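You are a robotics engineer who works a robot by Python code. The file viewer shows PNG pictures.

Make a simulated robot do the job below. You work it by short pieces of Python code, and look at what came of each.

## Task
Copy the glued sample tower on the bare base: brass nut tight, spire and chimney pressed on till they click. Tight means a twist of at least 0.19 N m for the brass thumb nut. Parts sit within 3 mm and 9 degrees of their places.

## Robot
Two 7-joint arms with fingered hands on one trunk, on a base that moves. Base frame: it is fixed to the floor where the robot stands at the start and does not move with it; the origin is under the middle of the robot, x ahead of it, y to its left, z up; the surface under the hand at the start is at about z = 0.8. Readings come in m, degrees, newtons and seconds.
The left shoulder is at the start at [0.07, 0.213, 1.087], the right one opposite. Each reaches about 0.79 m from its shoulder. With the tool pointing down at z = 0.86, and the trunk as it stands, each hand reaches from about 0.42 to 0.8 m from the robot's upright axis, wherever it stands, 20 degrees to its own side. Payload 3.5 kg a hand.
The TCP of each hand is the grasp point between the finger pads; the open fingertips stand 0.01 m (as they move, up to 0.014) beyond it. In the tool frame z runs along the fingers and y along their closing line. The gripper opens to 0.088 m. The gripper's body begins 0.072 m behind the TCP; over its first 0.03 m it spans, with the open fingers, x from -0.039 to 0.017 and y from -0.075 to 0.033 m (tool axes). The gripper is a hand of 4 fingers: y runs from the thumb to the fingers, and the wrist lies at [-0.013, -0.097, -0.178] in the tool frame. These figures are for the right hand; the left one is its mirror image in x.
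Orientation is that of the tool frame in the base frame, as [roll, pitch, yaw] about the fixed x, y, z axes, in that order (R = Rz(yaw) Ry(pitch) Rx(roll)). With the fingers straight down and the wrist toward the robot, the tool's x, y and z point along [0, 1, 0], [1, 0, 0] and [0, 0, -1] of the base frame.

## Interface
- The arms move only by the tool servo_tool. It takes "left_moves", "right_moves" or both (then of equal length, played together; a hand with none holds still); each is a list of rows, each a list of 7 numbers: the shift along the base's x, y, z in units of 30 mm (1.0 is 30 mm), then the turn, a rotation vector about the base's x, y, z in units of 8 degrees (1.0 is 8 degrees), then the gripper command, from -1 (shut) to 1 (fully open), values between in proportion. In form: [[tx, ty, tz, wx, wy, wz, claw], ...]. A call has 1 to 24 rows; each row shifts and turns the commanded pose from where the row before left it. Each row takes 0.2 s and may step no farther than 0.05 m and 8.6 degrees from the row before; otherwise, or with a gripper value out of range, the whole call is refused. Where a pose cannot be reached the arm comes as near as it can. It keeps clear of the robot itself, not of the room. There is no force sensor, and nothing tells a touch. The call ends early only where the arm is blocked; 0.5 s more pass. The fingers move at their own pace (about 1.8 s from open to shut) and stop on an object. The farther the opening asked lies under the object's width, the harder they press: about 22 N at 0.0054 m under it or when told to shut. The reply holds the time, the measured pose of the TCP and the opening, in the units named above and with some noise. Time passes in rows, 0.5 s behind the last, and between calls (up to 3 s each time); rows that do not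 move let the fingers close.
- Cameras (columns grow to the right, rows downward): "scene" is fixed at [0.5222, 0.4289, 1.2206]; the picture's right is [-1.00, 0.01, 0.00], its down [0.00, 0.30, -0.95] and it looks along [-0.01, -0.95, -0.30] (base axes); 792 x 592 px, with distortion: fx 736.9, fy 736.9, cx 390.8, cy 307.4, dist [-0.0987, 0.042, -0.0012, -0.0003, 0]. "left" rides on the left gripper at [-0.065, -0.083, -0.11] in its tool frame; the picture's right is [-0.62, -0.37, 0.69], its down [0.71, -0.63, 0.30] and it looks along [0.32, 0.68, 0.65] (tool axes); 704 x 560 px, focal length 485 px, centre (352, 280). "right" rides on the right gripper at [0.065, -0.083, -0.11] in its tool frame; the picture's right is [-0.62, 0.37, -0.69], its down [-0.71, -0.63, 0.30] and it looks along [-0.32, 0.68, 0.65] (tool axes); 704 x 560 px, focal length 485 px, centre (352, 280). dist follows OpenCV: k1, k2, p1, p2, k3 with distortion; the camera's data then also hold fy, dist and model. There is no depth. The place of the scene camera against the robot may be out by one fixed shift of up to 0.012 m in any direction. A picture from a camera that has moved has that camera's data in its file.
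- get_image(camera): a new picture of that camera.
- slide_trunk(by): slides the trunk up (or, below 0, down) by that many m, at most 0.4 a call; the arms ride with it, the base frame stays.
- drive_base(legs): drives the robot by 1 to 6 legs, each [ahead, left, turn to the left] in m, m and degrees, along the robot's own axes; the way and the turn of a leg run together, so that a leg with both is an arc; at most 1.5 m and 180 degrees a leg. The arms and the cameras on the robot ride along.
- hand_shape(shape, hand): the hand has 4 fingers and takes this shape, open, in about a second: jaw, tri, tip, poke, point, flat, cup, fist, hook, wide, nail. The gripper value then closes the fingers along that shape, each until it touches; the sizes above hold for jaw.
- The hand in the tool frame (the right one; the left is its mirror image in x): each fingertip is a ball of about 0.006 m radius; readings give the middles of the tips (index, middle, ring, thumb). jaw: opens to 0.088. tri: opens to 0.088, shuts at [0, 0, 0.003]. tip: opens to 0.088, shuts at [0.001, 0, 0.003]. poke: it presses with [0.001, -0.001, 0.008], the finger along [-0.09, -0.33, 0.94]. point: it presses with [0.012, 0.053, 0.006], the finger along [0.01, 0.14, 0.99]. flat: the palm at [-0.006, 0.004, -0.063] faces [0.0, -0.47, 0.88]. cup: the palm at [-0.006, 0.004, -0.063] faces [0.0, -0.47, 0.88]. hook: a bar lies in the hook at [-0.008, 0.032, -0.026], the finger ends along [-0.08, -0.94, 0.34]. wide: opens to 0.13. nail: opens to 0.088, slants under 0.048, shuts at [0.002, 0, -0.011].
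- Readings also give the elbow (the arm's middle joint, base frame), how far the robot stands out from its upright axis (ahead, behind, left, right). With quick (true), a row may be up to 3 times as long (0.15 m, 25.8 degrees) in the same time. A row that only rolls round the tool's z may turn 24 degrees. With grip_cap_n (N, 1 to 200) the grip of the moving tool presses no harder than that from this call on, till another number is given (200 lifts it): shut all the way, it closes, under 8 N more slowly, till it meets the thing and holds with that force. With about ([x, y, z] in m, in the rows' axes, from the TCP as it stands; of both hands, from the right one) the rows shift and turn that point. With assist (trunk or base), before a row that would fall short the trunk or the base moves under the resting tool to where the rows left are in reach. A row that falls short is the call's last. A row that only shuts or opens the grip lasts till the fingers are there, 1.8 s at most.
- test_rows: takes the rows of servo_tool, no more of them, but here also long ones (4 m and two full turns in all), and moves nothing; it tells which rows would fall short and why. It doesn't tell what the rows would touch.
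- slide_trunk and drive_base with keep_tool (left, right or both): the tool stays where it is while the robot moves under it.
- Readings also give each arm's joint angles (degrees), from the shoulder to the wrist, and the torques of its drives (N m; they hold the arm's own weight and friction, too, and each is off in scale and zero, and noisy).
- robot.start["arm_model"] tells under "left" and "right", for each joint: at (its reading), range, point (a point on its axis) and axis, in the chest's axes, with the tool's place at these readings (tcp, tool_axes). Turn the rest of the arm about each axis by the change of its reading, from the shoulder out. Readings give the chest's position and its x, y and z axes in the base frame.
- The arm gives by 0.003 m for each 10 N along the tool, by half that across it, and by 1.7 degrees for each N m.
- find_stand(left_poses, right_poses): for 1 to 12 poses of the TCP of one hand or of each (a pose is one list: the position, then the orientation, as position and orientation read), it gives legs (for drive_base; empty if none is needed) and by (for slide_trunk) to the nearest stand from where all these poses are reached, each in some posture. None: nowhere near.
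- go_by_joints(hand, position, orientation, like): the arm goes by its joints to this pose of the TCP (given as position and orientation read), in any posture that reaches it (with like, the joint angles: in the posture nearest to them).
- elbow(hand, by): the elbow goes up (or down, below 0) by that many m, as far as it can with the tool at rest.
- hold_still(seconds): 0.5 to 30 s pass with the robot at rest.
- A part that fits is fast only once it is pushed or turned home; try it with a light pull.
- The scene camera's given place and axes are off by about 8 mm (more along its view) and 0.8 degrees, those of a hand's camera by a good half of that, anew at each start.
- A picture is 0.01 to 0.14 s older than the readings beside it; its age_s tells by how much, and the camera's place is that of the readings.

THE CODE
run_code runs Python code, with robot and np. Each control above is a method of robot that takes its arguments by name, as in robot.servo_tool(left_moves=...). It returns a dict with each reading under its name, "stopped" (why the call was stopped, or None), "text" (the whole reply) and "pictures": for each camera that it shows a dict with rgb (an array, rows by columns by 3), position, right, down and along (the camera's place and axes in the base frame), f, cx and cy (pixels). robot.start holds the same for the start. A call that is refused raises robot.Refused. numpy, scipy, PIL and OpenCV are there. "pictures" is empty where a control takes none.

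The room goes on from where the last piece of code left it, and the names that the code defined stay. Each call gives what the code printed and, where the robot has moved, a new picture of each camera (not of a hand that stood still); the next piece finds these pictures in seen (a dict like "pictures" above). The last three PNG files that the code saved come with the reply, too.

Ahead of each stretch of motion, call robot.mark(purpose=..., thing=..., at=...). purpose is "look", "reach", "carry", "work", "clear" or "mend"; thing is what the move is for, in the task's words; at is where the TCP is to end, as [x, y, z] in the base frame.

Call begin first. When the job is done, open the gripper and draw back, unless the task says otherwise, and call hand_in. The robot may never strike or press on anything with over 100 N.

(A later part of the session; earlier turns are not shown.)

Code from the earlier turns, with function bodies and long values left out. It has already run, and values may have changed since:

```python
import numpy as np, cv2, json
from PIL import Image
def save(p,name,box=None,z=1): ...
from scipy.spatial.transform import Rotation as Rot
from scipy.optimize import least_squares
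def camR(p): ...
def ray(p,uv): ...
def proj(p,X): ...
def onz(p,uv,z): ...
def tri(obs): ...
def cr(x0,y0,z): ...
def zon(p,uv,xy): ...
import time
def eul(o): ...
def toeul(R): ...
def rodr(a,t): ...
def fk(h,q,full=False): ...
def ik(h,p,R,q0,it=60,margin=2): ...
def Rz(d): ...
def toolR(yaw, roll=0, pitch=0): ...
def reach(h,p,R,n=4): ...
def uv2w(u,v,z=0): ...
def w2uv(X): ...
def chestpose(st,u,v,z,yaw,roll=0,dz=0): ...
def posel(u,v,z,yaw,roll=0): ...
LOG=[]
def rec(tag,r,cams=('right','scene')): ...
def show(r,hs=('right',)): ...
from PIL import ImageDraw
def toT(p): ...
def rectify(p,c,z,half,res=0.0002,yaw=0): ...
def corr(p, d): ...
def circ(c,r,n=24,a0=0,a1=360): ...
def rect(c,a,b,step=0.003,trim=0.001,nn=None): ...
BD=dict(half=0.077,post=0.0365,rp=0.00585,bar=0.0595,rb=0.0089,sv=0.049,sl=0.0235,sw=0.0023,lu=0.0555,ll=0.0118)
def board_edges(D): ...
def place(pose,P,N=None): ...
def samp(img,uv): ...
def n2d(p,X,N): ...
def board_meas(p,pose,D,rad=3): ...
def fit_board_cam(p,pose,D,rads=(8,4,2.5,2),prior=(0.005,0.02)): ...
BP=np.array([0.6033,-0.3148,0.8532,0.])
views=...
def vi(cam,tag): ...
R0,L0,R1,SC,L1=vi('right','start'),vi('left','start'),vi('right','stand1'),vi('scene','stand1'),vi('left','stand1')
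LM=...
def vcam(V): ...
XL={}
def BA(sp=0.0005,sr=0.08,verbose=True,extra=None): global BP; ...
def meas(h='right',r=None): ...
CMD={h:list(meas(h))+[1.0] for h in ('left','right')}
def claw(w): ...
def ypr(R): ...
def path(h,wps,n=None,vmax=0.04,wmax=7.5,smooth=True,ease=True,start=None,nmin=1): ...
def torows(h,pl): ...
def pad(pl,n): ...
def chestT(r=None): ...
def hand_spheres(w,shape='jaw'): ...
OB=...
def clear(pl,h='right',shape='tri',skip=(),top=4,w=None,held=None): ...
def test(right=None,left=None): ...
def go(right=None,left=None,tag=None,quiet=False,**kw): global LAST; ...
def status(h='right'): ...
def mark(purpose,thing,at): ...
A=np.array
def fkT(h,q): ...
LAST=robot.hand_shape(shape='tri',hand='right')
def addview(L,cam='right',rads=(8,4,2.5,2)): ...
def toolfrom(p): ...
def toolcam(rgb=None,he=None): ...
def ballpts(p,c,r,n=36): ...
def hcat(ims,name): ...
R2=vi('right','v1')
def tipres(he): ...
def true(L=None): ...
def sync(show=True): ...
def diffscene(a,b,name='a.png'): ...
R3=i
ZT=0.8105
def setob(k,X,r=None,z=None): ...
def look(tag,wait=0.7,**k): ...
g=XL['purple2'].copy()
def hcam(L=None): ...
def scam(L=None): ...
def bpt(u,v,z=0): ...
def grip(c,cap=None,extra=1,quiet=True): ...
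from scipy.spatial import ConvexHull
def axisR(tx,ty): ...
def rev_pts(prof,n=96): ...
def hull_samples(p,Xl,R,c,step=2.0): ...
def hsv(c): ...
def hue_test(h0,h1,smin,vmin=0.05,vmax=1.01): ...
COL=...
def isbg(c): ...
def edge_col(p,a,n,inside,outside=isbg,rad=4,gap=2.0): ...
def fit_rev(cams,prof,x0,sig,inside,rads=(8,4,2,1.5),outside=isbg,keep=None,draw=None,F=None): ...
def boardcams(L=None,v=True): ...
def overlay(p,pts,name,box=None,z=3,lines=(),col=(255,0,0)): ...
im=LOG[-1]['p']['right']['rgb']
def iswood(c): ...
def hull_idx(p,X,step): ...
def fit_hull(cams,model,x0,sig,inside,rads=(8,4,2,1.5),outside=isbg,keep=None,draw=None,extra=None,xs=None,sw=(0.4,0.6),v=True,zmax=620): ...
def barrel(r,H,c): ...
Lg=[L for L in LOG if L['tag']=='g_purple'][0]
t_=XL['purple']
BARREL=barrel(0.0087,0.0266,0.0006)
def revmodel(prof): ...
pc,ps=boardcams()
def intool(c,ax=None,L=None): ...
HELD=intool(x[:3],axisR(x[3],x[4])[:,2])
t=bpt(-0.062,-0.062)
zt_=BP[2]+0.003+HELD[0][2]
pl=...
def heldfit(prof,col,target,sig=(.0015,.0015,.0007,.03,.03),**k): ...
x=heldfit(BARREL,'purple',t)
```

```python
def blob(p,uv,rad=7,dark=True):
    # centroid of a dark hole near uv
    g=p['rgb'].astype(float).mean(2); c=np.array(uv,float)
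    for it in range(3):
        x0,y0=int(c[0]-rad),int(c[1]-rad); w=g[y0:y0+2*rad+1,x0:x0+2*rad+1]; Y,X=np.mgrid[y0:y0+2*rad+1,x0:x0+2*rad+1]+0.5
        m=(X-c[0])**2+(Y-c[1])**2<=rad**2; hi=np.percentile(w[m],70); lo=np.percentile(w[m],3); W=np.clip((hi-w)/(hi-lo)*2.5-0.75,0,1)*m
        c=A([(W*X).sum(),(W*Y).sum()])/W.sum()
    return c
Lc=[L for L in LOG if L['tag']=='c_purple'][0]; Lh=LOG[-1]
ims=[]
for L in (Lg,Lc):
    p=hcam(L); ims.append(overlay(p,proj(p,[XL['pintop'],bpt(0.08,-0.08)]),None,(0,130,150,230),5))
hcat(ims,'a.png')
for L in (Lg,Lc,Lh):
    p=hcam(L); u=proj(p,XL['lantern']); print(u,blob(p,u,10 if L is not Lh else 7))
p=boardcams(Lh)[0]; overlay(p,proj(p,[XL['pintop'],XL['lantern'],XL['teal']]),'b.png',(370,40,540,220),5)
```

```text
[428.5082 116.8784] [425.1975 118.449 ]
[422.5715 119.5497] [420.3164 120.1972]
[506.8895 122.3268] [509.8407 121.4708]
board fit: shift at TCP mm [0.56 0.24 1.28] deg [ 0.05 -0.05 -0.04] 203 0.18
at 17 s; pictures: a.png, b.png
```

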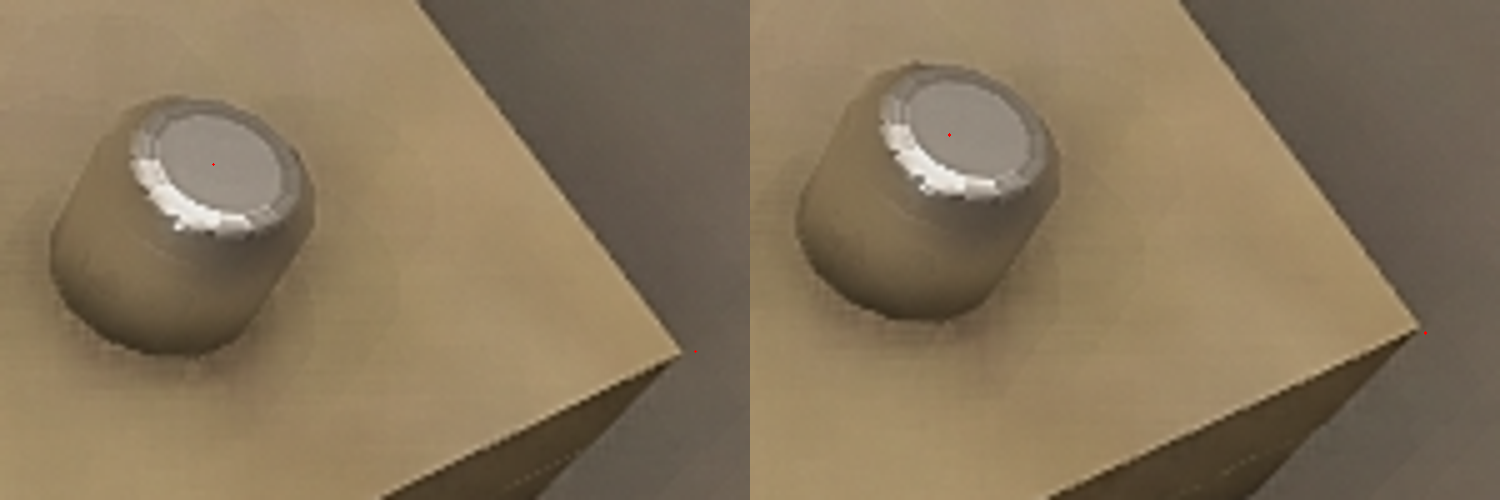

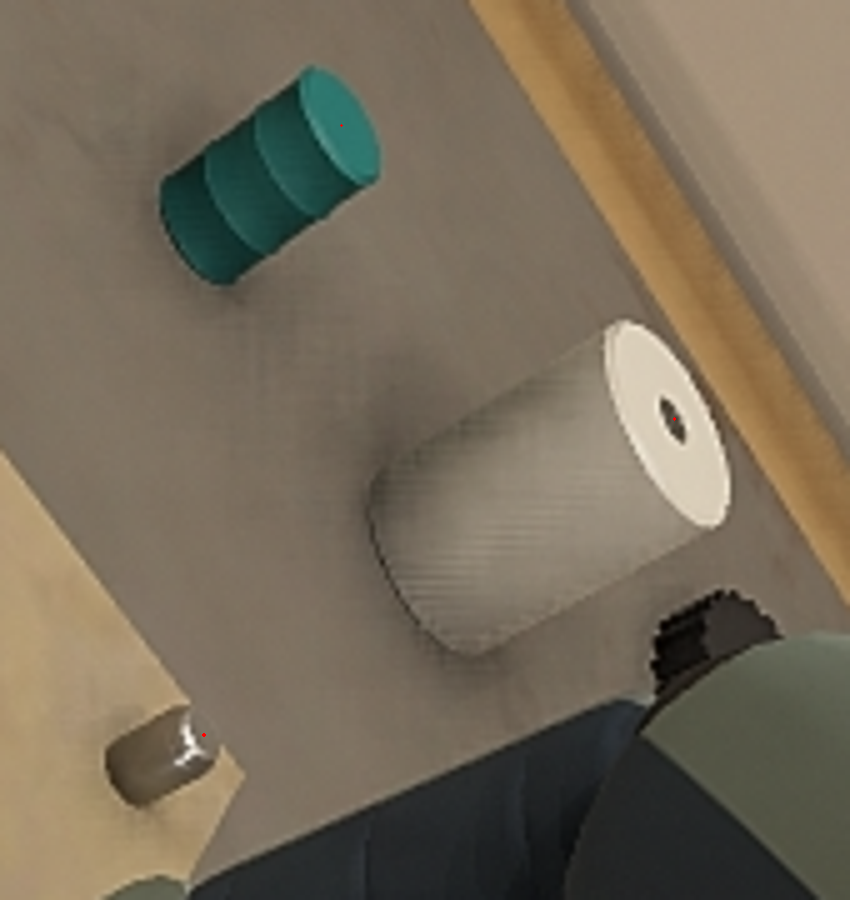

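```python
iG=addview(Lg); iC=addview(Lc); iH=addview(Lh)
r7=cr(0,130,5); r8=cr(370,40,5)
LM['pintop'].update({iG:r7(221,161),iC:r7(221,127),iH:r8(201,732)}); LM['lantern'].update({iG:(425.2,118.45),iC:(420.3,120.2),iH:r8(672,420)}); LM['teal'][iH]=r8(341,125)
for k in (R0,R1,R2): LM['pintop'].pop(k)
t0=time.time(); BA(sp=0.0007,sr=0.1,extra=tipres); print(time.time()-t0,XL['pintop'],XL['lantern'],XL['teal'])
```

```text
g_purple board fit [ 0.36 -0.35  0.18] [ 0.04 -0.04  0.01] 12 0.08
c_purple board fit [-0.01 -0.39 -0.08] [ 0.01 -0.02  0.07] 12 0.07
h_purple board fit [0.5  0.22 1.25] [ 0.05 -0.05 -0.04] 203 0.18
cost 96.89670777417233 BP [ 0.6152 -0.3228  0.8336  0.0395] sd [0.0009 0.0006 0.0011 0.1111]
{'half': np.float64(80.13), 'post': np.float64(38.04), 'rp': np.float64(6.2), 'bar': np.float64(62.07), 'rb': np.float64(9.34), 'sv': np.float64(51.05), 'sl': np.float64(24.42), 'sw': np.float64(2.32), 'lu': np.float64(58.07), 'll': np.float64(12.34)}
right [2.8728 4.8668 5.0783] [-0.1464 -0.1126  0.0547] sd [0.4134 0.4805 1.1824]
left [-0.3257  0.4612 -1.8775] [-0.4608  0.1248  0.0128] sd [1.2859 1.0388 1.2432]
scene [-1.0104  3.1353 -0.5544] [-0.6266 -0.3228  0.2898] sd [2.401  1.5273 2.2694]
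right start [ 0.14  0.24 -0.09] [ 0.06  0.   -0.  ]
left start [-0.03  0.25  0.08] [ 0.01  0.01 -0.03]
right stand1 [-0.01 -0.34 -0.17] [-0.04  0.06 -0.01]
scene stand1 [ 0.  0. -0.] [ 0. -0.  0.]
left stand1 [-0.14 -0.25 -0.01] [-0.01  0.02  0.05]
right v1 [-0.12 -0.53 -0.43] [-0.01  0.04 -0.08]
right v2b [ 0.07  0.7  -0.44] [0.01 0.06 0.07]
right g_purple [ 0.05 -0.22  0.29] [-0.01 -0.07  0.03]
right c_purple [-0.44 -0.28  0.24] [-0.02 -0.02  0.04]
right h_purple [0.51 0.55 0.53] [ 0.02 -0.05 -0.05]
{('b', 0): 0.14, ('b', 2): 0.14, ('b', 3): 0.24, ('b', 4): 0.09, ('b', 5): 0.15, ('b', 6): 0.15, ('b', 7): 0.11, ('b', 8): 0.1, ('b', 9): 0.14}
16.848286867141724 [ 0.6777 -0.3907  0.8433] [ 0.8142 -0.4263  0.8516] [ 0.8125 -0.366   0.836 ]
at 17 s; pictures: none, as the robot has not moved
```

```python
t_=XL['teal']
x=fit_hull([vcam(views[k]) for k in (R1,R2,L1,SC,iH,iG)],lambda x,j:rev_pts(BARREL)+x[:3],[t_[0],t_[1],ZT],[.003,.003,.003],COL['teal']); TEAL=x.copy(); ZT=x[2]; print(BP[2]-ZT)
pc=vcam(views[iC])
x=fit_hull([pc],revmodel(BARREL),[g[0],g[1],ZT,0,0],[.003,.003,.0002,.03,.03],COL['purple'])
def toolof(pc):
    # tool pose implied by a (corrected) hand camera
    tc=toolcam(); R=camR(pc).T@camR(tc); return pc['position']-R@tc['position'],R
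def intool(pc,c,ax): p,R=toolof(pc); return R.T@(c-p),R.T@ax
HELD=intool(pc,x[:3],axisR(x[3],x[4])[:,2]); print(HELD)
def heldfit(prof,col,target,sig=(.0015,.0015,.0005,.03,.03),both=True,**k):
    pc,ps=boardcams(); p,R=toolof(pc); c=p+R@HELD[0]; a=R@HELD[1]
    x=fit_hull([pc,ps] if both else [pc],revmodel(prof),np.r_[c,a[:2]/a[2]],sig,COL[col],draw='a.png',**k)
    print('pred-target',((c-target)*1000).round(2),'| fit-target mm',((x[:3]-target)*1000).round(2),'tilt deg',np.degrees(x[3:5]).round(2),'in tool',intool(pc,x[:3],axisR(x[3],x[4])[:,2])); return x
t=bpt(-0.062,-0.062)
x=heldfit(BARREL,'purple',t,both=False)
x=heldfit(BARREL,'purple',t,sig=(.0015,.0015,.002,.03,.03),keep=lambda j,X,m,n:(j==0)|(abs(n[:,0])>0.9))
```

```text
fit [ 0.8133 -0.3662  0.8095] sd*1e3 [0.07 0.02 0.06] n [41, 47, 49, 49, 65, 83] rms 0.25
0.024070316022507754
fit [ 0.7171 -0.467   0.8096  0.0304  0.0124] sd*1e3 [ 0.12  0.06  0.19 10.07  4.8 ] n [58] rms 0.38
(array([0.0004, 0.0019, 0.025 ]), array([ 0.0025,  0.0406, -0.9992]))
board fit: shift at TCP mm [0.55 0.51 0.55] deg [ 0.03 -0.05 -0.05] 203 0.15
fit [ 0.5532 -0.3848  0.8376  0.0543  0.004 ] sd*1e3 [ 0.2   0.15  0.43 12.24  8.08] n [54] rms 0.29
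pred-target [0.18 0.24 3.92] | fit-target mm [-0.11  0.08  4.04] tilt deg [3.11 0.23] in tool (array([0.0003, 0.0016, 0.0249]), array([ 0.0069,  0.0516, -0.9986]))
board fit: shift at TCP mm [0.55 0.51 0.55] deg [ 0.03 -0.05 -0.05] 203 0.15
fit [ 0.5533 -0.3849  0.8373  0.0596 -0.0015] sd*1e3 [ 0.17  0.13  0.37 11.45  7.84] n [55, 14] rms 0.27
pred-target [0.18 0.24 3.92] | fit-target mm [0.04 0.01 3.72] tilt deg [ 3.42 -0.09] in tool (array([0.0002, 0.0018, 0.0252]), array([ 0.0014,  0.0569, -0.9984]))
at 17 s; pictures: a.png
```

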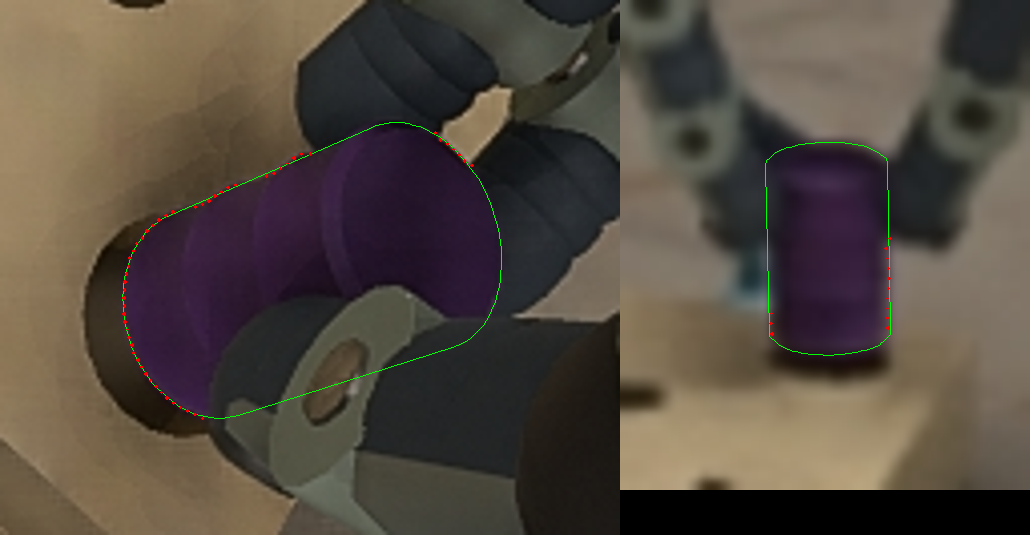

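```python
def align(x,target,gain=1.0,dyaw=0):
    """command pose that brings the held part (foot x[:3], tilt x[3:5], seen in the board-fitted frame) upright onto target"""
    pc=boardcams(v=False)[0]; pv,Rv=toolof(pc); p,R,c=CMD['right']
    dR=Rz(dyaw)@axisR(gain*x[3],gain*x[4]).T
    return [p+(np.array(target)+dR@(pv-x[:3])-pv),dR@R,c]
w=align(x,t+[0,0,0.0006],0.8)
go(path('right',[w],n=2)); L=look('i_purple')
HELD=intool(boardcams(Lh,False)[0],x[:3],axisR(x[3],x[4])[:,2])
x=heldfit(BARREL,'purple',t,both=False)
```

```text
t17.5 right at [ 0.5522 -0.3851  0.8617] ypr [ 0.1  0.  -2.4] err mm [2.4 0.6 3. ] deg [-0.06  0.13 -0.11] w 0.0102 
  q [134.0, -8.3, -41.2, 129.5, -47.0, 24.4, -19.5] tq [11.77, -1.1, -2.98, -1.79, -0.41, 0.44, -0.01] elb [ 0.393 -0.27   1.274] chest [ 0.103  -0.0791  1.0866]
true [ 0.5496 -0.3856  0.8599] [ 0.09 -0.04 -2.44] true-cmd mm [-0.21  0.05  1.16] deg [-0.1   0.09 -0.12]
board fit: shift at TCP mm [ 0.92 -0.32 -0.48] deg [-0.02  0.04 -0.02] 201 0.14
fit [ 0.5533 -0.3857  0.8344  0.0183 -0.0042] sd*1e3 [ 0.22  0.15  0.42 12.3   9.47] n [52] rms 0.21
pred-target [ 0.08 -0.85  0.72] | fit-target mm [ 0.01 -0.79  0.79] tilt deg [ 1.05 -0.24] in tool (array([0.0003, 0.0017, 0.0251]), array([-0.0052,  0.0602, -0.9982]))
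at 18 s; pictures: scene, right, a.png
```

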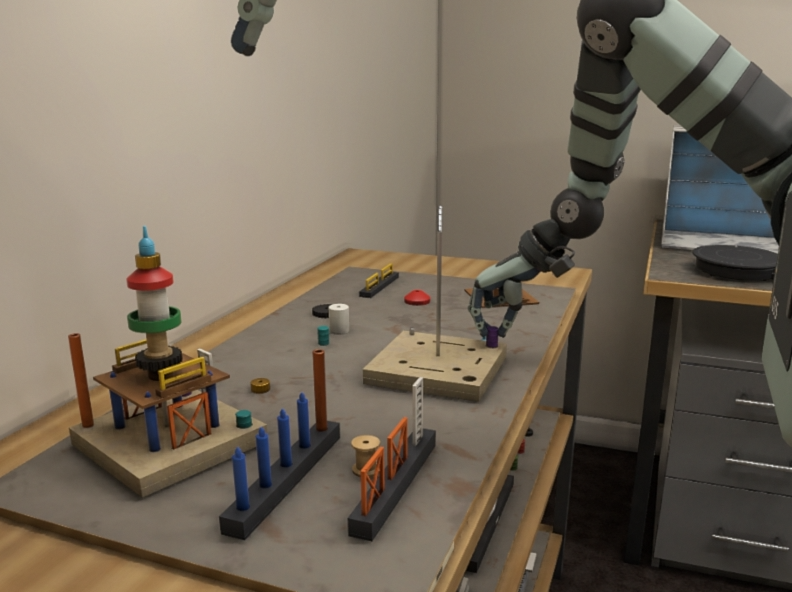

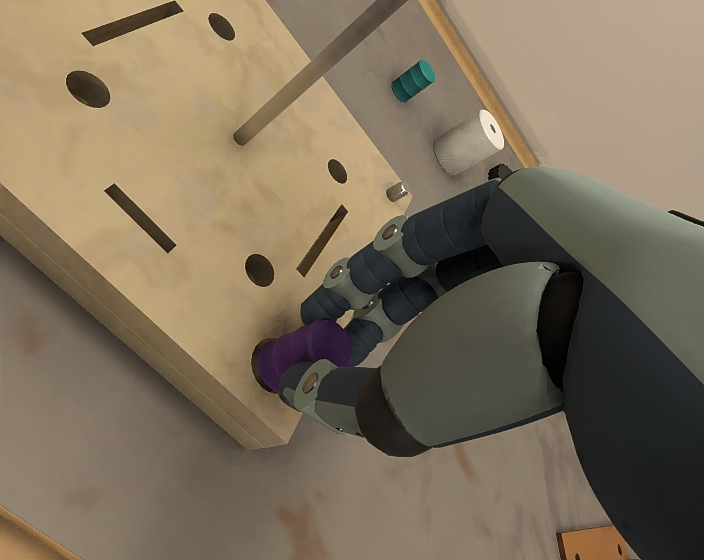

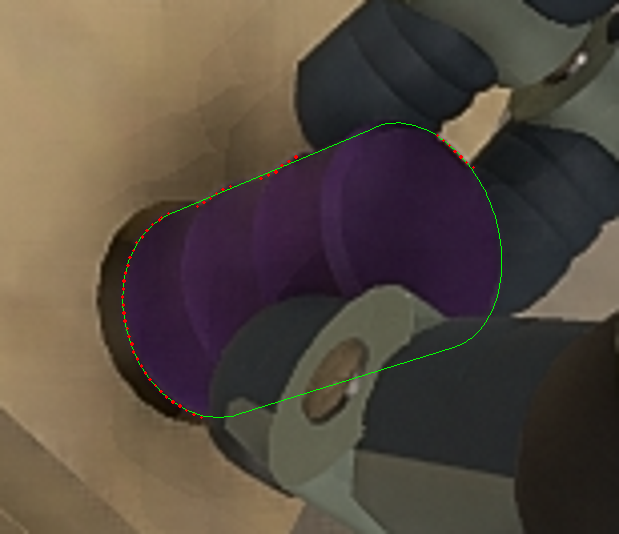

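```python
def look(tag,wait=0.7,board=True):
    time.sleep(wait); L=rec(tag,LAST); p=hcam(L); n=0
    if board:
        try: d,n,e=fit_board_cam(p,BP,BD,(6,3,2),prior=(0.0012,0.003))
        except Exception as ex: n=0
    rep=toolof(p); pc,Rc,_=CMD['right']
    if n>=60: L['pc']=corr(p,d); est=toolof(L['pc'])
    else: L['pc']=p; est=rep
    L['nb']=n; L['cmd']=(pc.copy(),Rc.copy())
    print(f'[{tag}] pose',est[0],ypr(est[1]),'nb',n,'| est-cmd mm',((est[0]-pc)*1000).round(2),'deg',np.degrees(Rot.from_matrix(est[1]@Rc.T).as_rotvec()).round(2),'| rep-est',((rep[0]-est[0])*1000).round(2),'w',LAST['right_grip_width'])
    CMD['right'][0],CMD['right'][1]=est
    return L
def boardcams(L=None,v=False):
    L=L or LOG[-1]; return L['pc'],scam(L)
L=LOG[-1]; p=hcam(L); L['pc']=corr(p,fit_board_cam(p,BP,BD,(6,3,2),prior=(0.0012,0.003))[0]); CMD['right'][:2]=toolof(L['pc'])
def shifted(w,d): return [w[0]+A(d),w[1],w[2]]
w=align(x,t+[0,0,0.0006],0)
go([w]+path('right',[shifted(w,[0,0,-0.0122])],start=w,n=4),quiet=True); L=look('d_purple')
p=L['pc']; tp,tR=toolof(p); c=tp+tR@HELD[0]; print('foot',(c-t)*1000)
uv=proj(p,rev_pts(BARREL)@axisR(*((tR@HELD[1])[:2])).T+c); hl=uv[ConvexHull(uv).vertices]
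overlay(p,proj(p,circ(t,BD['rb'],40)[0]),'a.png',(230,280,390,420),5,lines=[hl])
```

```text
[d_purple] pose [ 0.5501 -0.3844  0.8468] [ 0.09 -0.04 -2.42] nb 167 | est-cmd mm [-0.44  0.76 -0.2 ] deg [ 0.02 -0.01  0.03] | rep-est [ 0.8  -0.35 -0.73] w 0.0094
foot [ -0.3603   0.6985 -11.8646]
at 19 s; pictures: scene, right, a.png
```

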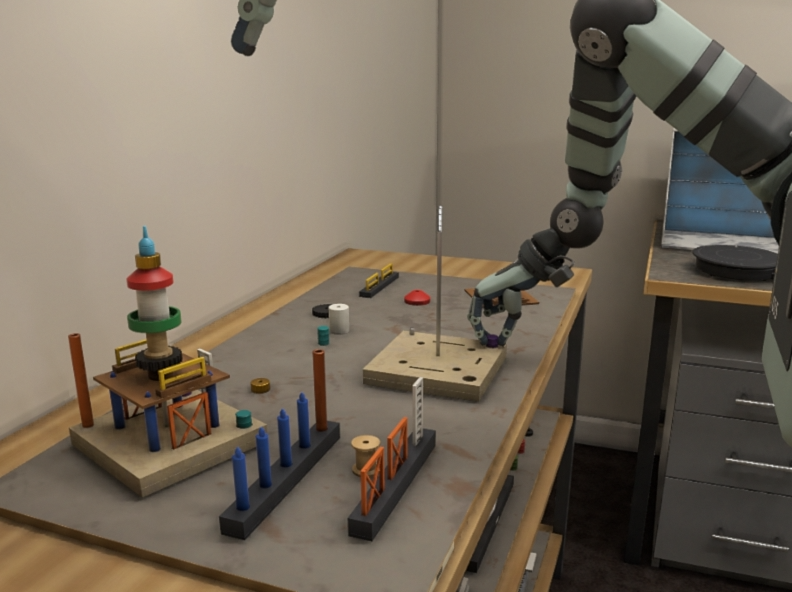

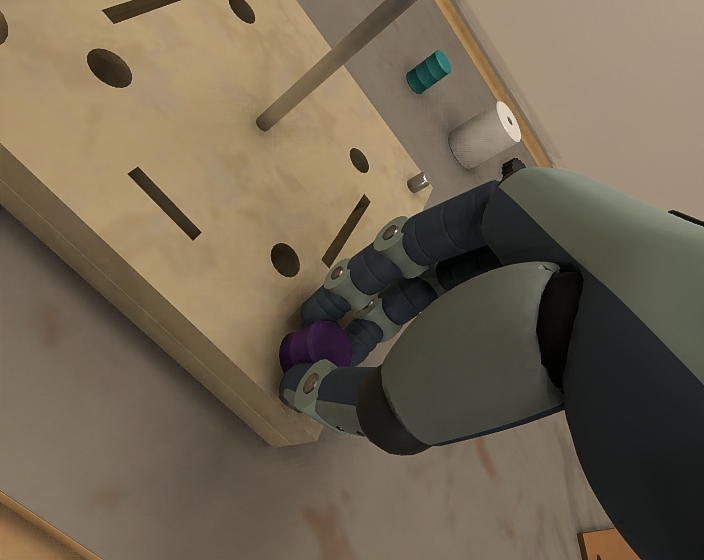

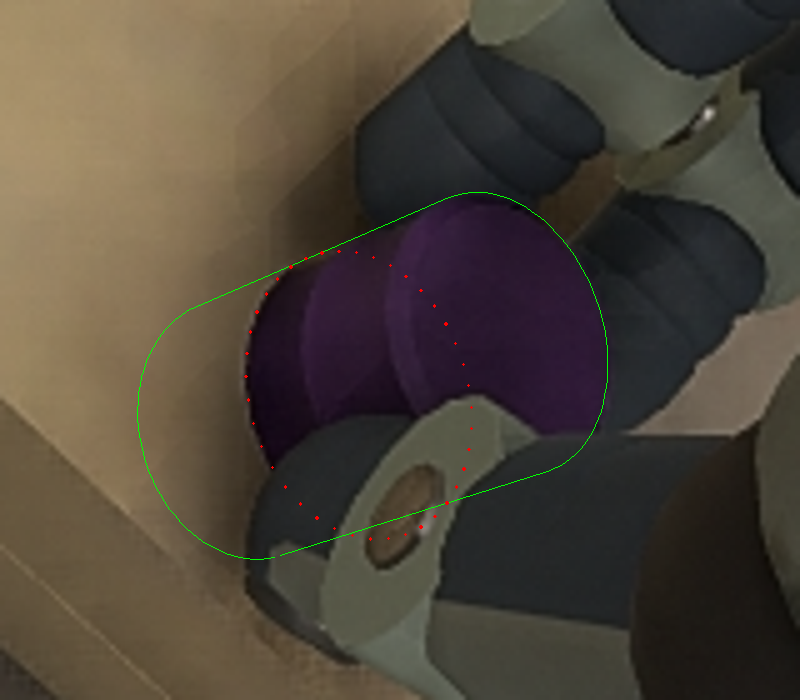

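```python
setob('purple',t+[0,0,0.0145]); setob('pin',XL['pintop']); setob('teal',TEAL+[0,0,0.0265]); OB['rod']=(BP[0],BP[1],0.003,1.045)
p,R,_=CMD['right']
mark('clear','purple barrel',p+[0,0,0.03])
go([[p,R,claw(0.03)]],quiet=True); print(LAST['right_grip_width'])
g=TEAL.copy(); zg=ZT+0.0245
mark('reach','teal barrel',[g[0],g[1],zg])
pl=path('right',[(p+[0,0,0.04],toolR(0),claw(0.032)),(A([0.62,-0.425,0.90]),toolR(15),None),(A([0.73,-0.425,0.90]),toolR(28),None),(A([g[0],g[1],0.892]),toolR(30),claw(0.036)),(A([g[0],g[1],zg+0.025]),toolR(30),None)])
clear(pl,skip=['purple']); test(pl)
```

```text
0.0285
n 11 ik 0.2 q [ 92.  18.   6.  15. -31. -47. -21.] clear mm: [('floor', 8, 1, 28), ('teal', 18, 11, 28), ('spire', 20, 1, 10), ('lantern', 30, 11, 28)]
every row is in reach
right fingertips at the last pose, as now bent (base frame): [[0.649, -0.623, 0.856], [0.651, -0.638, 0.857], [0.626, -0.656, 0.906], [0.607, -0.638, 0.857]]
at 21 s; pictures: scene, right
```

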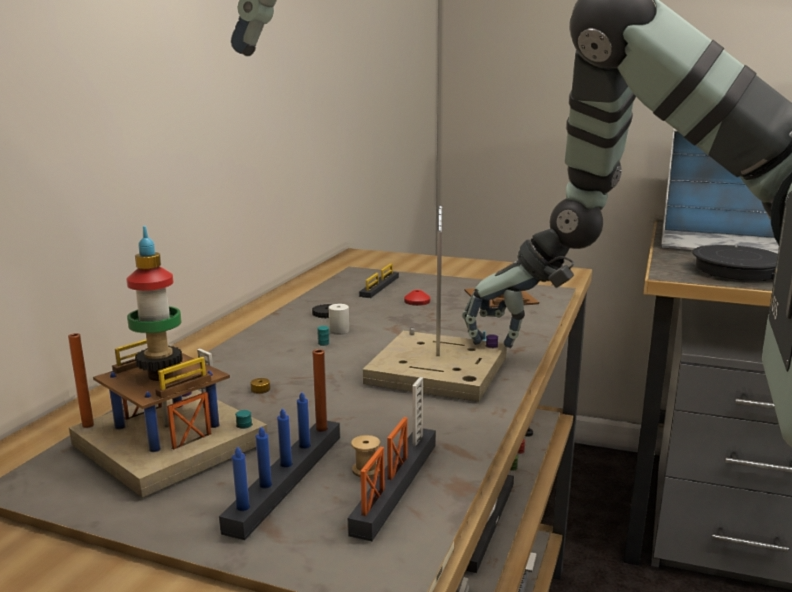

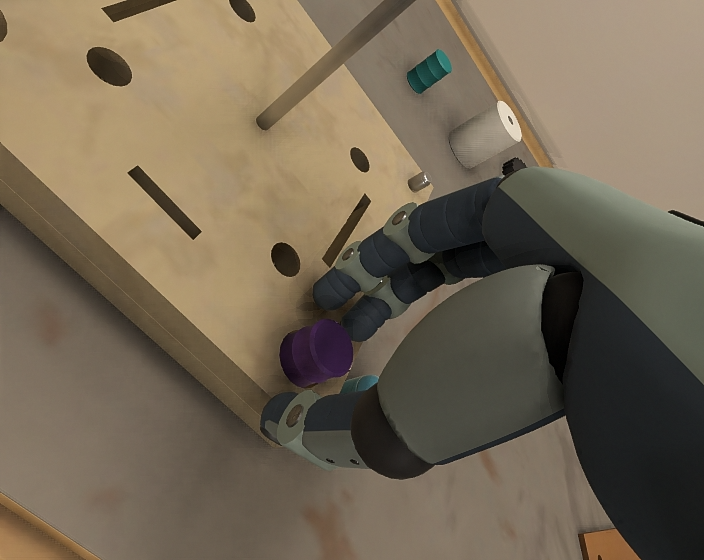

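```python
for yw in (18,24):
    pl=path('right',[(p+[0,0,0.04],toolR(0),claw(0.032)),(A([0.62,-0.425,0.90]),toolR(12),None),(A([0.73,-0.42,0.90]),toolR(yw),None),(A([g[0],g[1],0.892]),toolR(yw),claw(0.036)),(A([g[0],g[1],zg]),toolR(yw),None)])
    clear(pl,skip=['purple','teal','spire'],top=4); test(pl)
```

```text
n 11 ik 0.2 q [ 97.  12. -21.  29. -39. -25.   4.] clear mm: [('floor', 9, 1, 28), ('lantern', 16, 11, 26), ('rod', 17, 11, 60), ('pin', 49, 5, 0)]
every row is in reach
right fingertips at the last pose, as now bent (base frame): [[0.651, -0.627, 0.831], [0.65, -0.642, 0.832], [0.622, -0.655, 0.881], [0.607, -0.633, 0.832]]
n 11 ik 0.2 q [ 92.  16.  -8.  17. -37. -36.  -5.] clear mm: [('floor', 9, 1, 28), ('lantern', 16, 11, 27), ('rod', 29, 11, 60), ('pin', 49, 5, 0)]
every row is in reach
right fingertips at the last pose, as now bent (base frame): [[0.65, -0.625, 0.831], [0.651, -0.64, 0.832], [0.624, -0.655, 0.881], [0.607, -0.635, 0.832]]
at 21 s; pictures: scene
```

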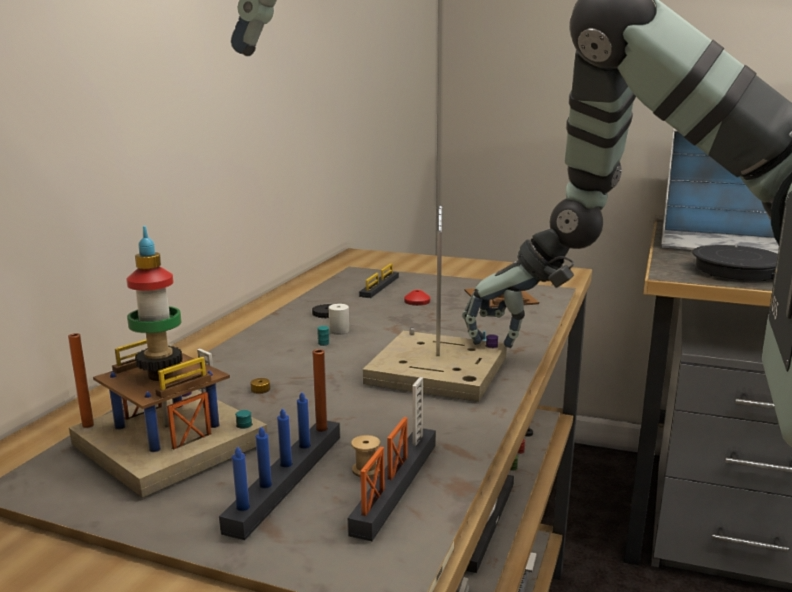

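```python
yw=22
pl=path('right',[(p+[0,0,0.04],toolR(0),claw(0.032)),(A([0.62,-0.425,0.90]),toolR(12),None),(A([0.73,-0.42,0.90]),toolR(yw),None),(A([g[0],g[1],0.892]),toolR(yw),claw(0.036)),(A([g[0],g[1],zg+0.022]),toolR(yw),None)])
go(pl); L=look('a_teal')
x=fit_hull([L['pc']],lambda x,j:rev_pts(BARREL)+x[:3],g,[.003,.003,.0007],COL['teal'],draw='a.png')
```

```text
t24.1 right at [ 0.8137 -0.3659  0.8569] ypr [22.   0.1 -0.2] err mm [0.4 0.3 0.9] deg [ 0.17 -0.15 -0.  ] w 0.0331 
  q [98.6, 13.8, -16.6, 26.1, -40.3, -30.1, 0.1] tq [18.04, -0.3, 0.46, -5.37, 0.08, 0.3, -0.01] elb [ 0.456 -0.371  1.102] chest [ 0.1036 -0.0791  1.0866]
numpy/_core/fromnumeric.py:3860: RuntimeWarning: Mean of empty slice.
  return _methods._mean(a, axis=axis, dtype=dtype,
numpy/_core/_methods.py:144: RuntimeWarning: invalid value encountered in scalar divide
  ret = ret.dtype.type(ret / rcount)
[a_teal] pose [ 0.8142 -0.3655  0.8559] [22.06  0.03 -0.19] nb 0 | est-cmd mm [ 0.89  0.73 -0.1 ] deg [ 0.1  -0.16  0.06] | rep-est [0. 0. 0.] w 0.0331
fit [ 0.8132 -0.3654  0.8113] sd*1e3 [0.12 0.04 0.17] n [90] rms 0.37
at 24 s; pictures: scene, right, a.png
```

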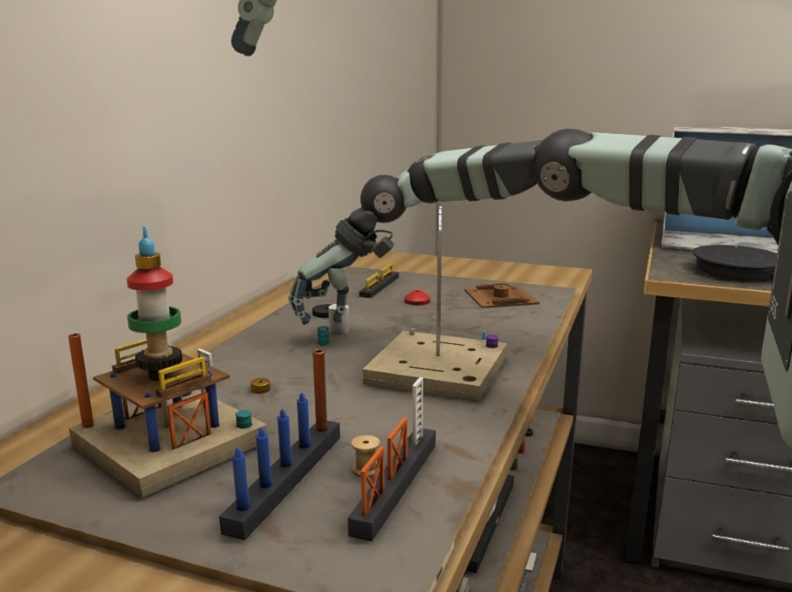

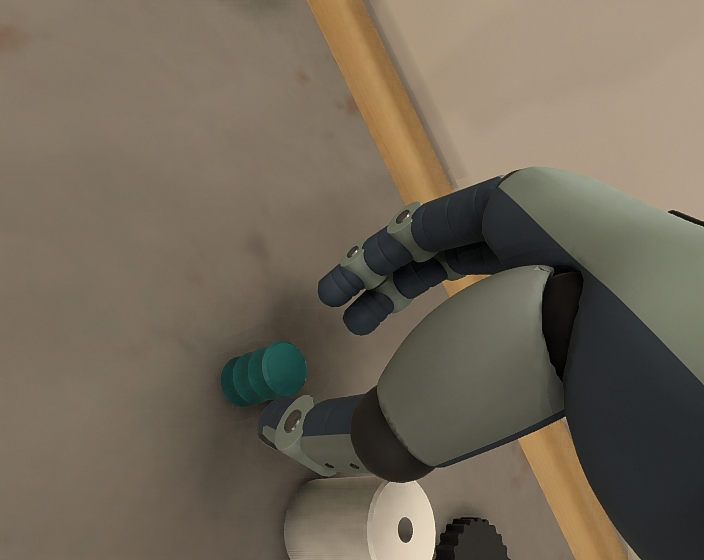

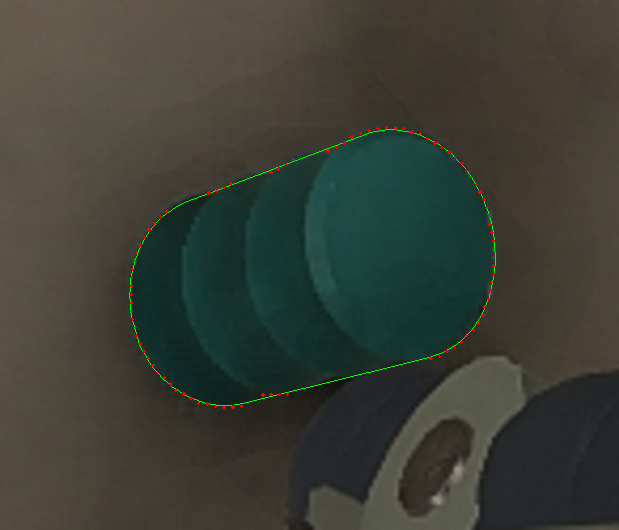

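```python
import warnings; warnings.filterwarnings('ignore')
R=toolR(yw); gp=x[:3]-R@A([0.0003,0.002,0.0248])
pl=path('right',[(gp,R,claw(0.03))],n=2)+[[gp,R,-1]]*2
go(pl,quiet=True,grip_cap_n=10); print(LAST['right_fingertips']); L=look('c_teal')
HELD=(A([0.0003,0.0018,0.0248]),A([0,0.0,-1.]))
x=fit_hull([L['pc']],revmodel(BARREL),np.r_[toolof(L['pc'])[0]+R@HELD[0],0,0],[.002,.002,.0005,.03,.03],COL['teal'],draw='b.png'); HELD=intool(L['pc'],x[:3],axisR(x[3],x[4])[:,2]); print(HELD)
t=bpt(-0.062,0.062)
def over(t,R,dz): return A(t)+[0,0,dz]-R@HELD[0]
mark('carry','teal barrel',over(t,toolR(0),-0.012))
pl=path('right',[(A([gp[0],gp[1],0.895]),None,None),(A([0.73,-0.42,0.90]),None,None),(A([0.61,-0.42,0.90]),toolR(12),None),(A([0.54,-0.37,0.90]),toolR(5),None),(A([0.535,-0.30,0.895]),toolR(0),None),(over(t,toolR(0),0.025),None,None)])
pl+=path('right',[(over(t,toolR(0),0.0025),None,None)],start=pl[-1],n=2)
clear(pl,skip=['teal'],w=0.015,held=A([[0,0,0.016,0.009]]))
if 0.008<LAST['right_grip_width']<0.02 and np.linalg.norm(HELD[0]-[0,0.002,0.025])<0.003:
    go(pl,quiet=True); L=look('h_teal'); x=heldfit(BARREL,'teal',t,sig=(.0015,.0015,.0007,.03,.03),keep=lambda j,X,m,n:(j==0)|(abs(n[:,0])>0.9))
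```

```text
[[0.0075, 0.0107, 0.0032], [-0.0085, 0.0114, 0.0024], [-0.0208, -0.007, -0.0489], [-0.0006, -0.0109, 0.0018]]
[c_teal] pose [ 0.8108 -0.3676  0.8342] [22.07  0.01 -0.15] nb 0 | est-cmd mm [-0.69 -1.16 -1.91] deg [ 0.07 -0.14  0.07] | rep-est [0. 0. 0.] w 0.0093
fit [ 0.8126 -0.3675  0.8097  0.0435  0.0311] sd*1e3 [ 0.23  0.08  0.42 13.96  6.38] n [43] rms 0.24
(array([-0.0006,  0.0017,  0.0245]), array([ 0.0126,  0.0546, -0.9984]))
n 15 ik 0.2 q [146. -21. -11. 133. -19.  23.   9.] clear mm: [('floor', 2, 15, 57), ('lantern', 22, 1, 26), ('purple', 26, 10, 57), ('rod', 28, 1, 61)]
[h_teal] pose [ 0.552  -0.2604  0.8622] [ 0.09 -0.13  0.26] nb 124 | est-cmd mm [ 0.48 -0.09  1.64] deg [-0.13  0.26  0.09] | rep-est [2.05 0.35 0.42] w 0.0084
fit [ 0.5535 -0.2612  0.8369  0.0725  0.0183] sd*1e3 [ 0.13  0.11  0.29 10.34  7.12] n [47, 20] rms 0.24
pred-target [ 0.37 -0.14  4.14] | fit-target mm [ 0.34 -0.32  3.29] tilt deg [4.15 1.05] in tool (array([-0.0008,  0.0017,  0.0253]), array([ 0.0159,  0.0677, -0.9976]))
at 31 s; pictures: scene, right, b.png, a.png
```

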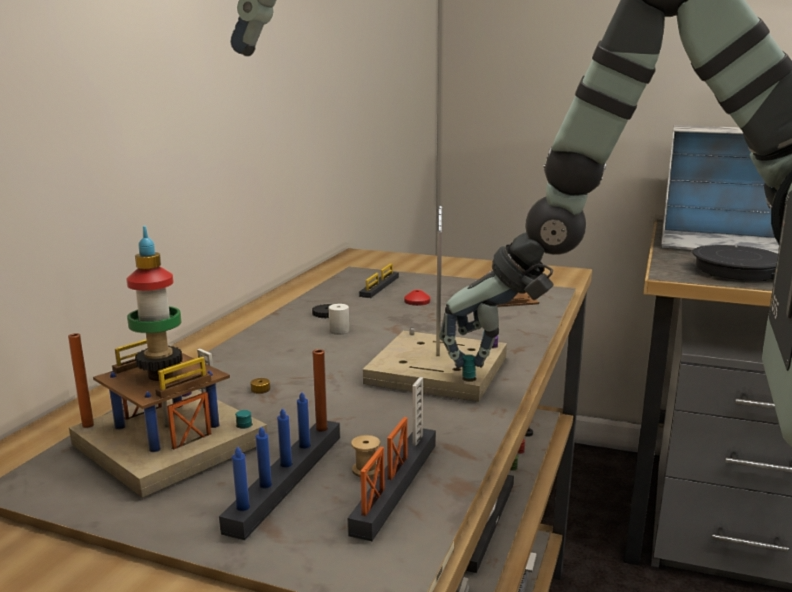

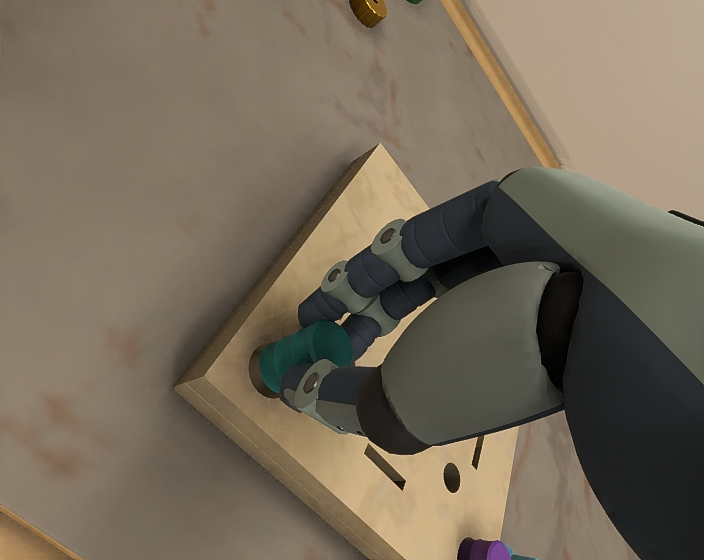

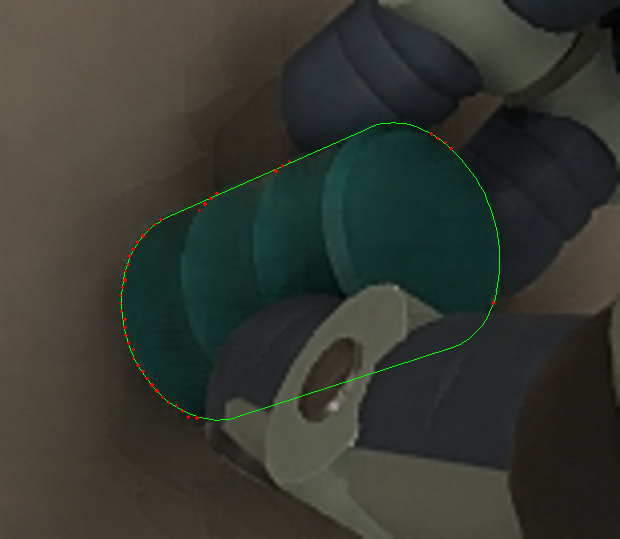

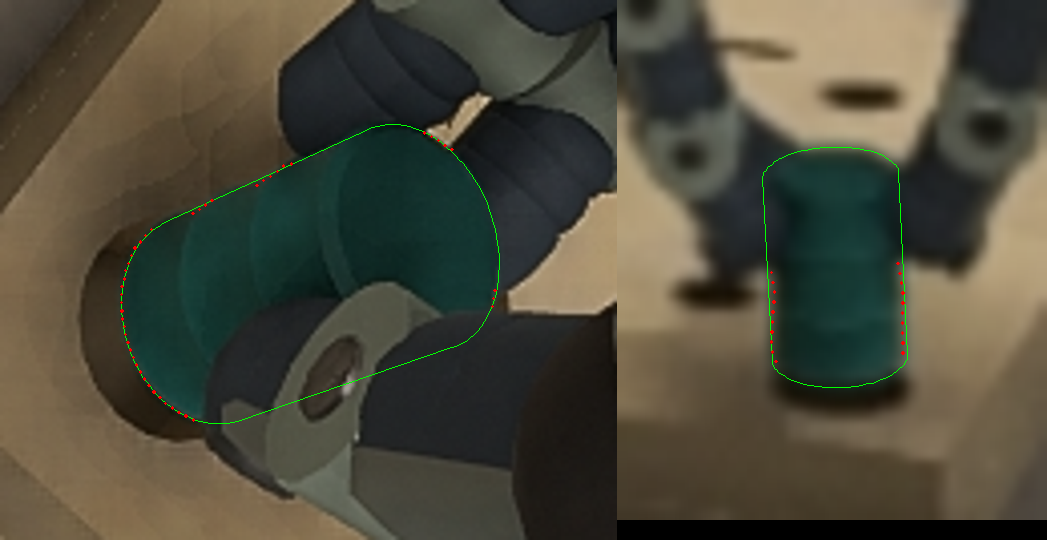

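```python
def insert(x,t,depth,gain,h0=0.0015,n=4,dyaw=0):
    w=align(x,t+[0,0,h0],gain,dyaw)
    return [w]+path('right',[shifted(w,[0,0,-depth-h0])],start=w,n=n)
def showheld(prof,t,rr,box=(200,280,390,440),z=4,name='a.png'):
    p=LOG[-1]['pc']; tp,tR=toolof(p); c=tp+tR@HELD[0]; print('foot-target',((c-t)*1000).round(2))
    uv=proj(p,rev_pts(prof)@axisR(*((tR@HELD[1])[:2])).T+c); hl=uv[ConvexHull(uv).vertices]
    return overlay(p,proj(p,circ(t,rr,40)[0]),name,box,z,lines=[np.vstack([hl,hl[:1]])])
HELD=intool(L['pc'],x[:3],axisR(x[3],x[4])[:,2])
go(insert(x,t,0.0115,0.6),quiet=True); L=look('d_teal'); showheld(BARREL,t,BD['rb'])
```

```text
[d_teal] pose [ 0.5501 -0.2598  0.8474] [-0.21  0.67 -2.15] nb 109 | est-cmd mm [-0.44  0.56 -0.02] deg [ 0.17  0.08 -0.31] | rep-est [ 0.72 -0.84 -0.19] w 0.0085
foot-target [ -0.48   0.62 -11.52]
at 33 s; pictures: scene, right, a.png
```

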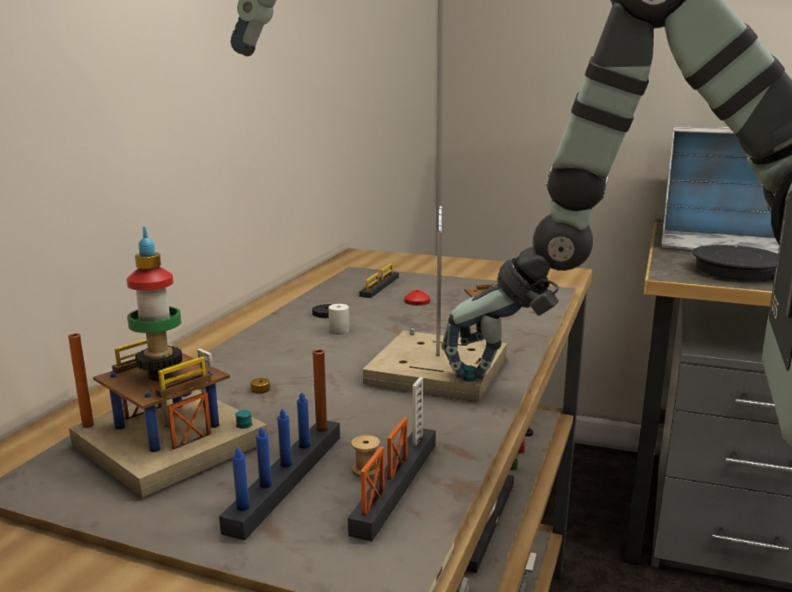

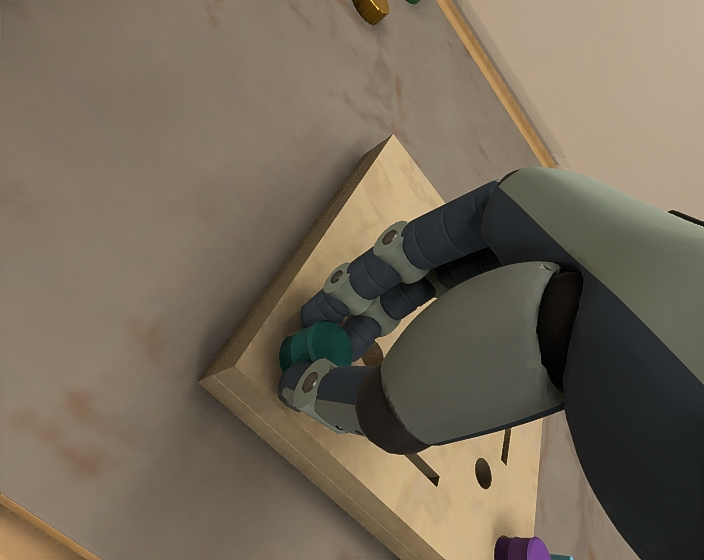

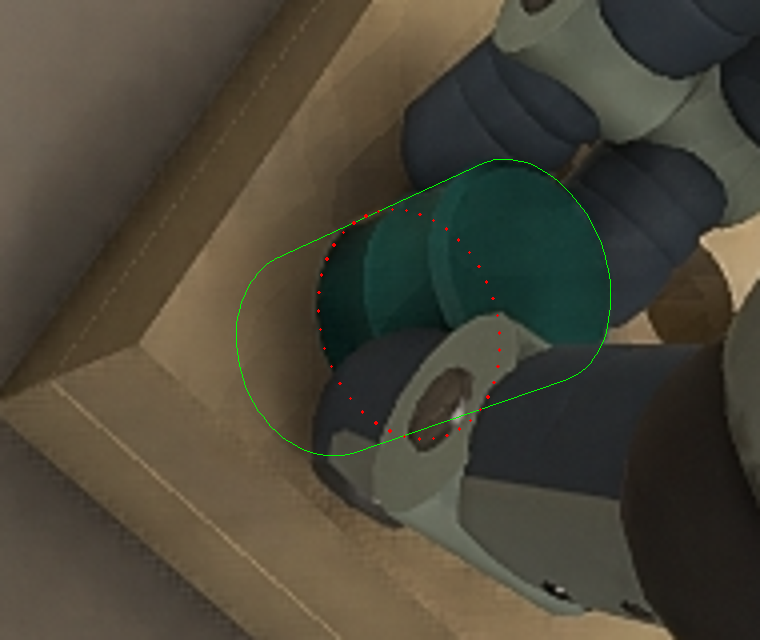

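```python
setob('teal',t+[0,0,0.0145])
p,R,_=CMD['right']; mark('clear','teal barrel',p+[0,0,0.03])
go([[p,R,claw(0.028)]],quiet=True)
def board_by_scene(L=None):
    ps=scam(L); P,_=board_edges(BD); bp=BP.copy()
    for rad in (3,2):
        i,m,n=board_meas(ps,bp,BD,rad)
        f=lambda y:((proj(ps,place([y[0],y[1],BP[2],y[2]],P[i]))-m)*n).sum(1)/0.3
        y=least_squares(f,bp[[0,1,3]],loss='cauchy',x_scale=[1e-3,1e-3,0.3]).x; bp=A([y[0],y[1],BP[2],y[2]])
    print('board by scene: d mm',((bp-BP)[:2]*1000).round(2),'deg',round(bp[3]-BP[3],2),len(i)); return bp
board_by_scene(LOG[1]); board_by_scene(LOG[-3]); board_by_scene()
def post(r,hs,ht,h0=0): return [(r,h0),(r,hs),(0.0003,hs+ht)]
ZR=np.mean([XL[k][2] for k in ('rack1a','rack1c','rack1d','rack2a','rack2c','rack2d')]); print('rack top',ZR,{k:XL[k] for k in XL if k[:4] in('post','rack','chim','spoo')})
isbg2=lambda c:isbg(c)|(hsv(c)[1]<0.25)
POSTS={}
for k,vs in (('post4',(R0,L0,L1,SC)),('post3',(R0,L0,SC)),('post2',(L0,SC)),('post1',(L0,SC))):
    c=XL[k]; POSTS[k]=fit_hull([vcam(views[i]) for i in vs],lambda x,j:rev_pts([(x[3],ZR+0.003),(x[3],x[2])])+[x[0],x[1],0],[c[0],c[1],c[2]-0.008,0.0055],[.002,.002,.003,.001],COL['blue'],outside=isbg2,rads=(3,2,1.5),keep=lambda j,X,m,n:X[:,2]>ZR+0.01,draw='a.png' if k=='post4' else None,zmax=400)
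```

```text
board by scene: d mm [-0.05  0.03] deg 0.01 290
board by scene: d mm [-0.02 -0.03] deg 0.03 280
board by scene: d mm [-0.04  0.03] deg 0.02 199
rack top 0.8298826057066474 {'chim': array([ 0.6745, -0.0766,  0.9239]), 'spool': array([ 0.606 , -0.0417,  0.844 ]), 'post1': array([0.6748, 0.0907, 0.8926]), 'post2': array([0.6744, 0.0489, 0.8931]), 'post3': array([0.6746, 0.0073, 0.8931]), 'post4': array([ 0.6745, -0.0348,  0.8935]), 'rack1a': array([ 0.6625, -0.0977,  0.8294]), 'rack1b': array([ 0.6849, -0.0986,  0.8329]), 'rack2a': array([ 0.5531, -0.1175,  0.8297]), 'rack2b': array([ 0.5756, -0.1184,  0.8316]), 'rack1c': array([0.6867, 0.1123, 0.8295]), 'rack1d': array([0.6613, 0.1119, 0.8303]), 'rack2c': array([0.576 , 0.0722, 0.8297]), 'rack2d': array([0.5526, 0.0717, 0.8306]), 'rack1foot': array([ 0.6626, -0.0974,  0.81  ]), 'rack2foot': array([ 0.5532, -0.1178,  0.8104])}
fit [ 0.6749 -0.0344  0.8841  0.0057] sd*1e3 [0.06 0.03 0.14 0.03] n [45, 52, 42, 83] rms 0.36
fit [0.6749 0.0076 0.8842 0.0057] sd*1e3 [0.06 0.04 0.19 0.03] n [46, 49, 87] rms 0.43
fit [0.6744 0.0497 0.8844 0.0057] sd*1e3 [0.07 0.05 0.22 0.04] n [46, 93] rms 0.2
fit [0.6742 0.0915 0.8848 0.0057] sd*1e3 [0.07 0.05 0.2  0.04] n [44, 92] rms 0.25
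at 34 s; pictures: scene, right, a.png
```

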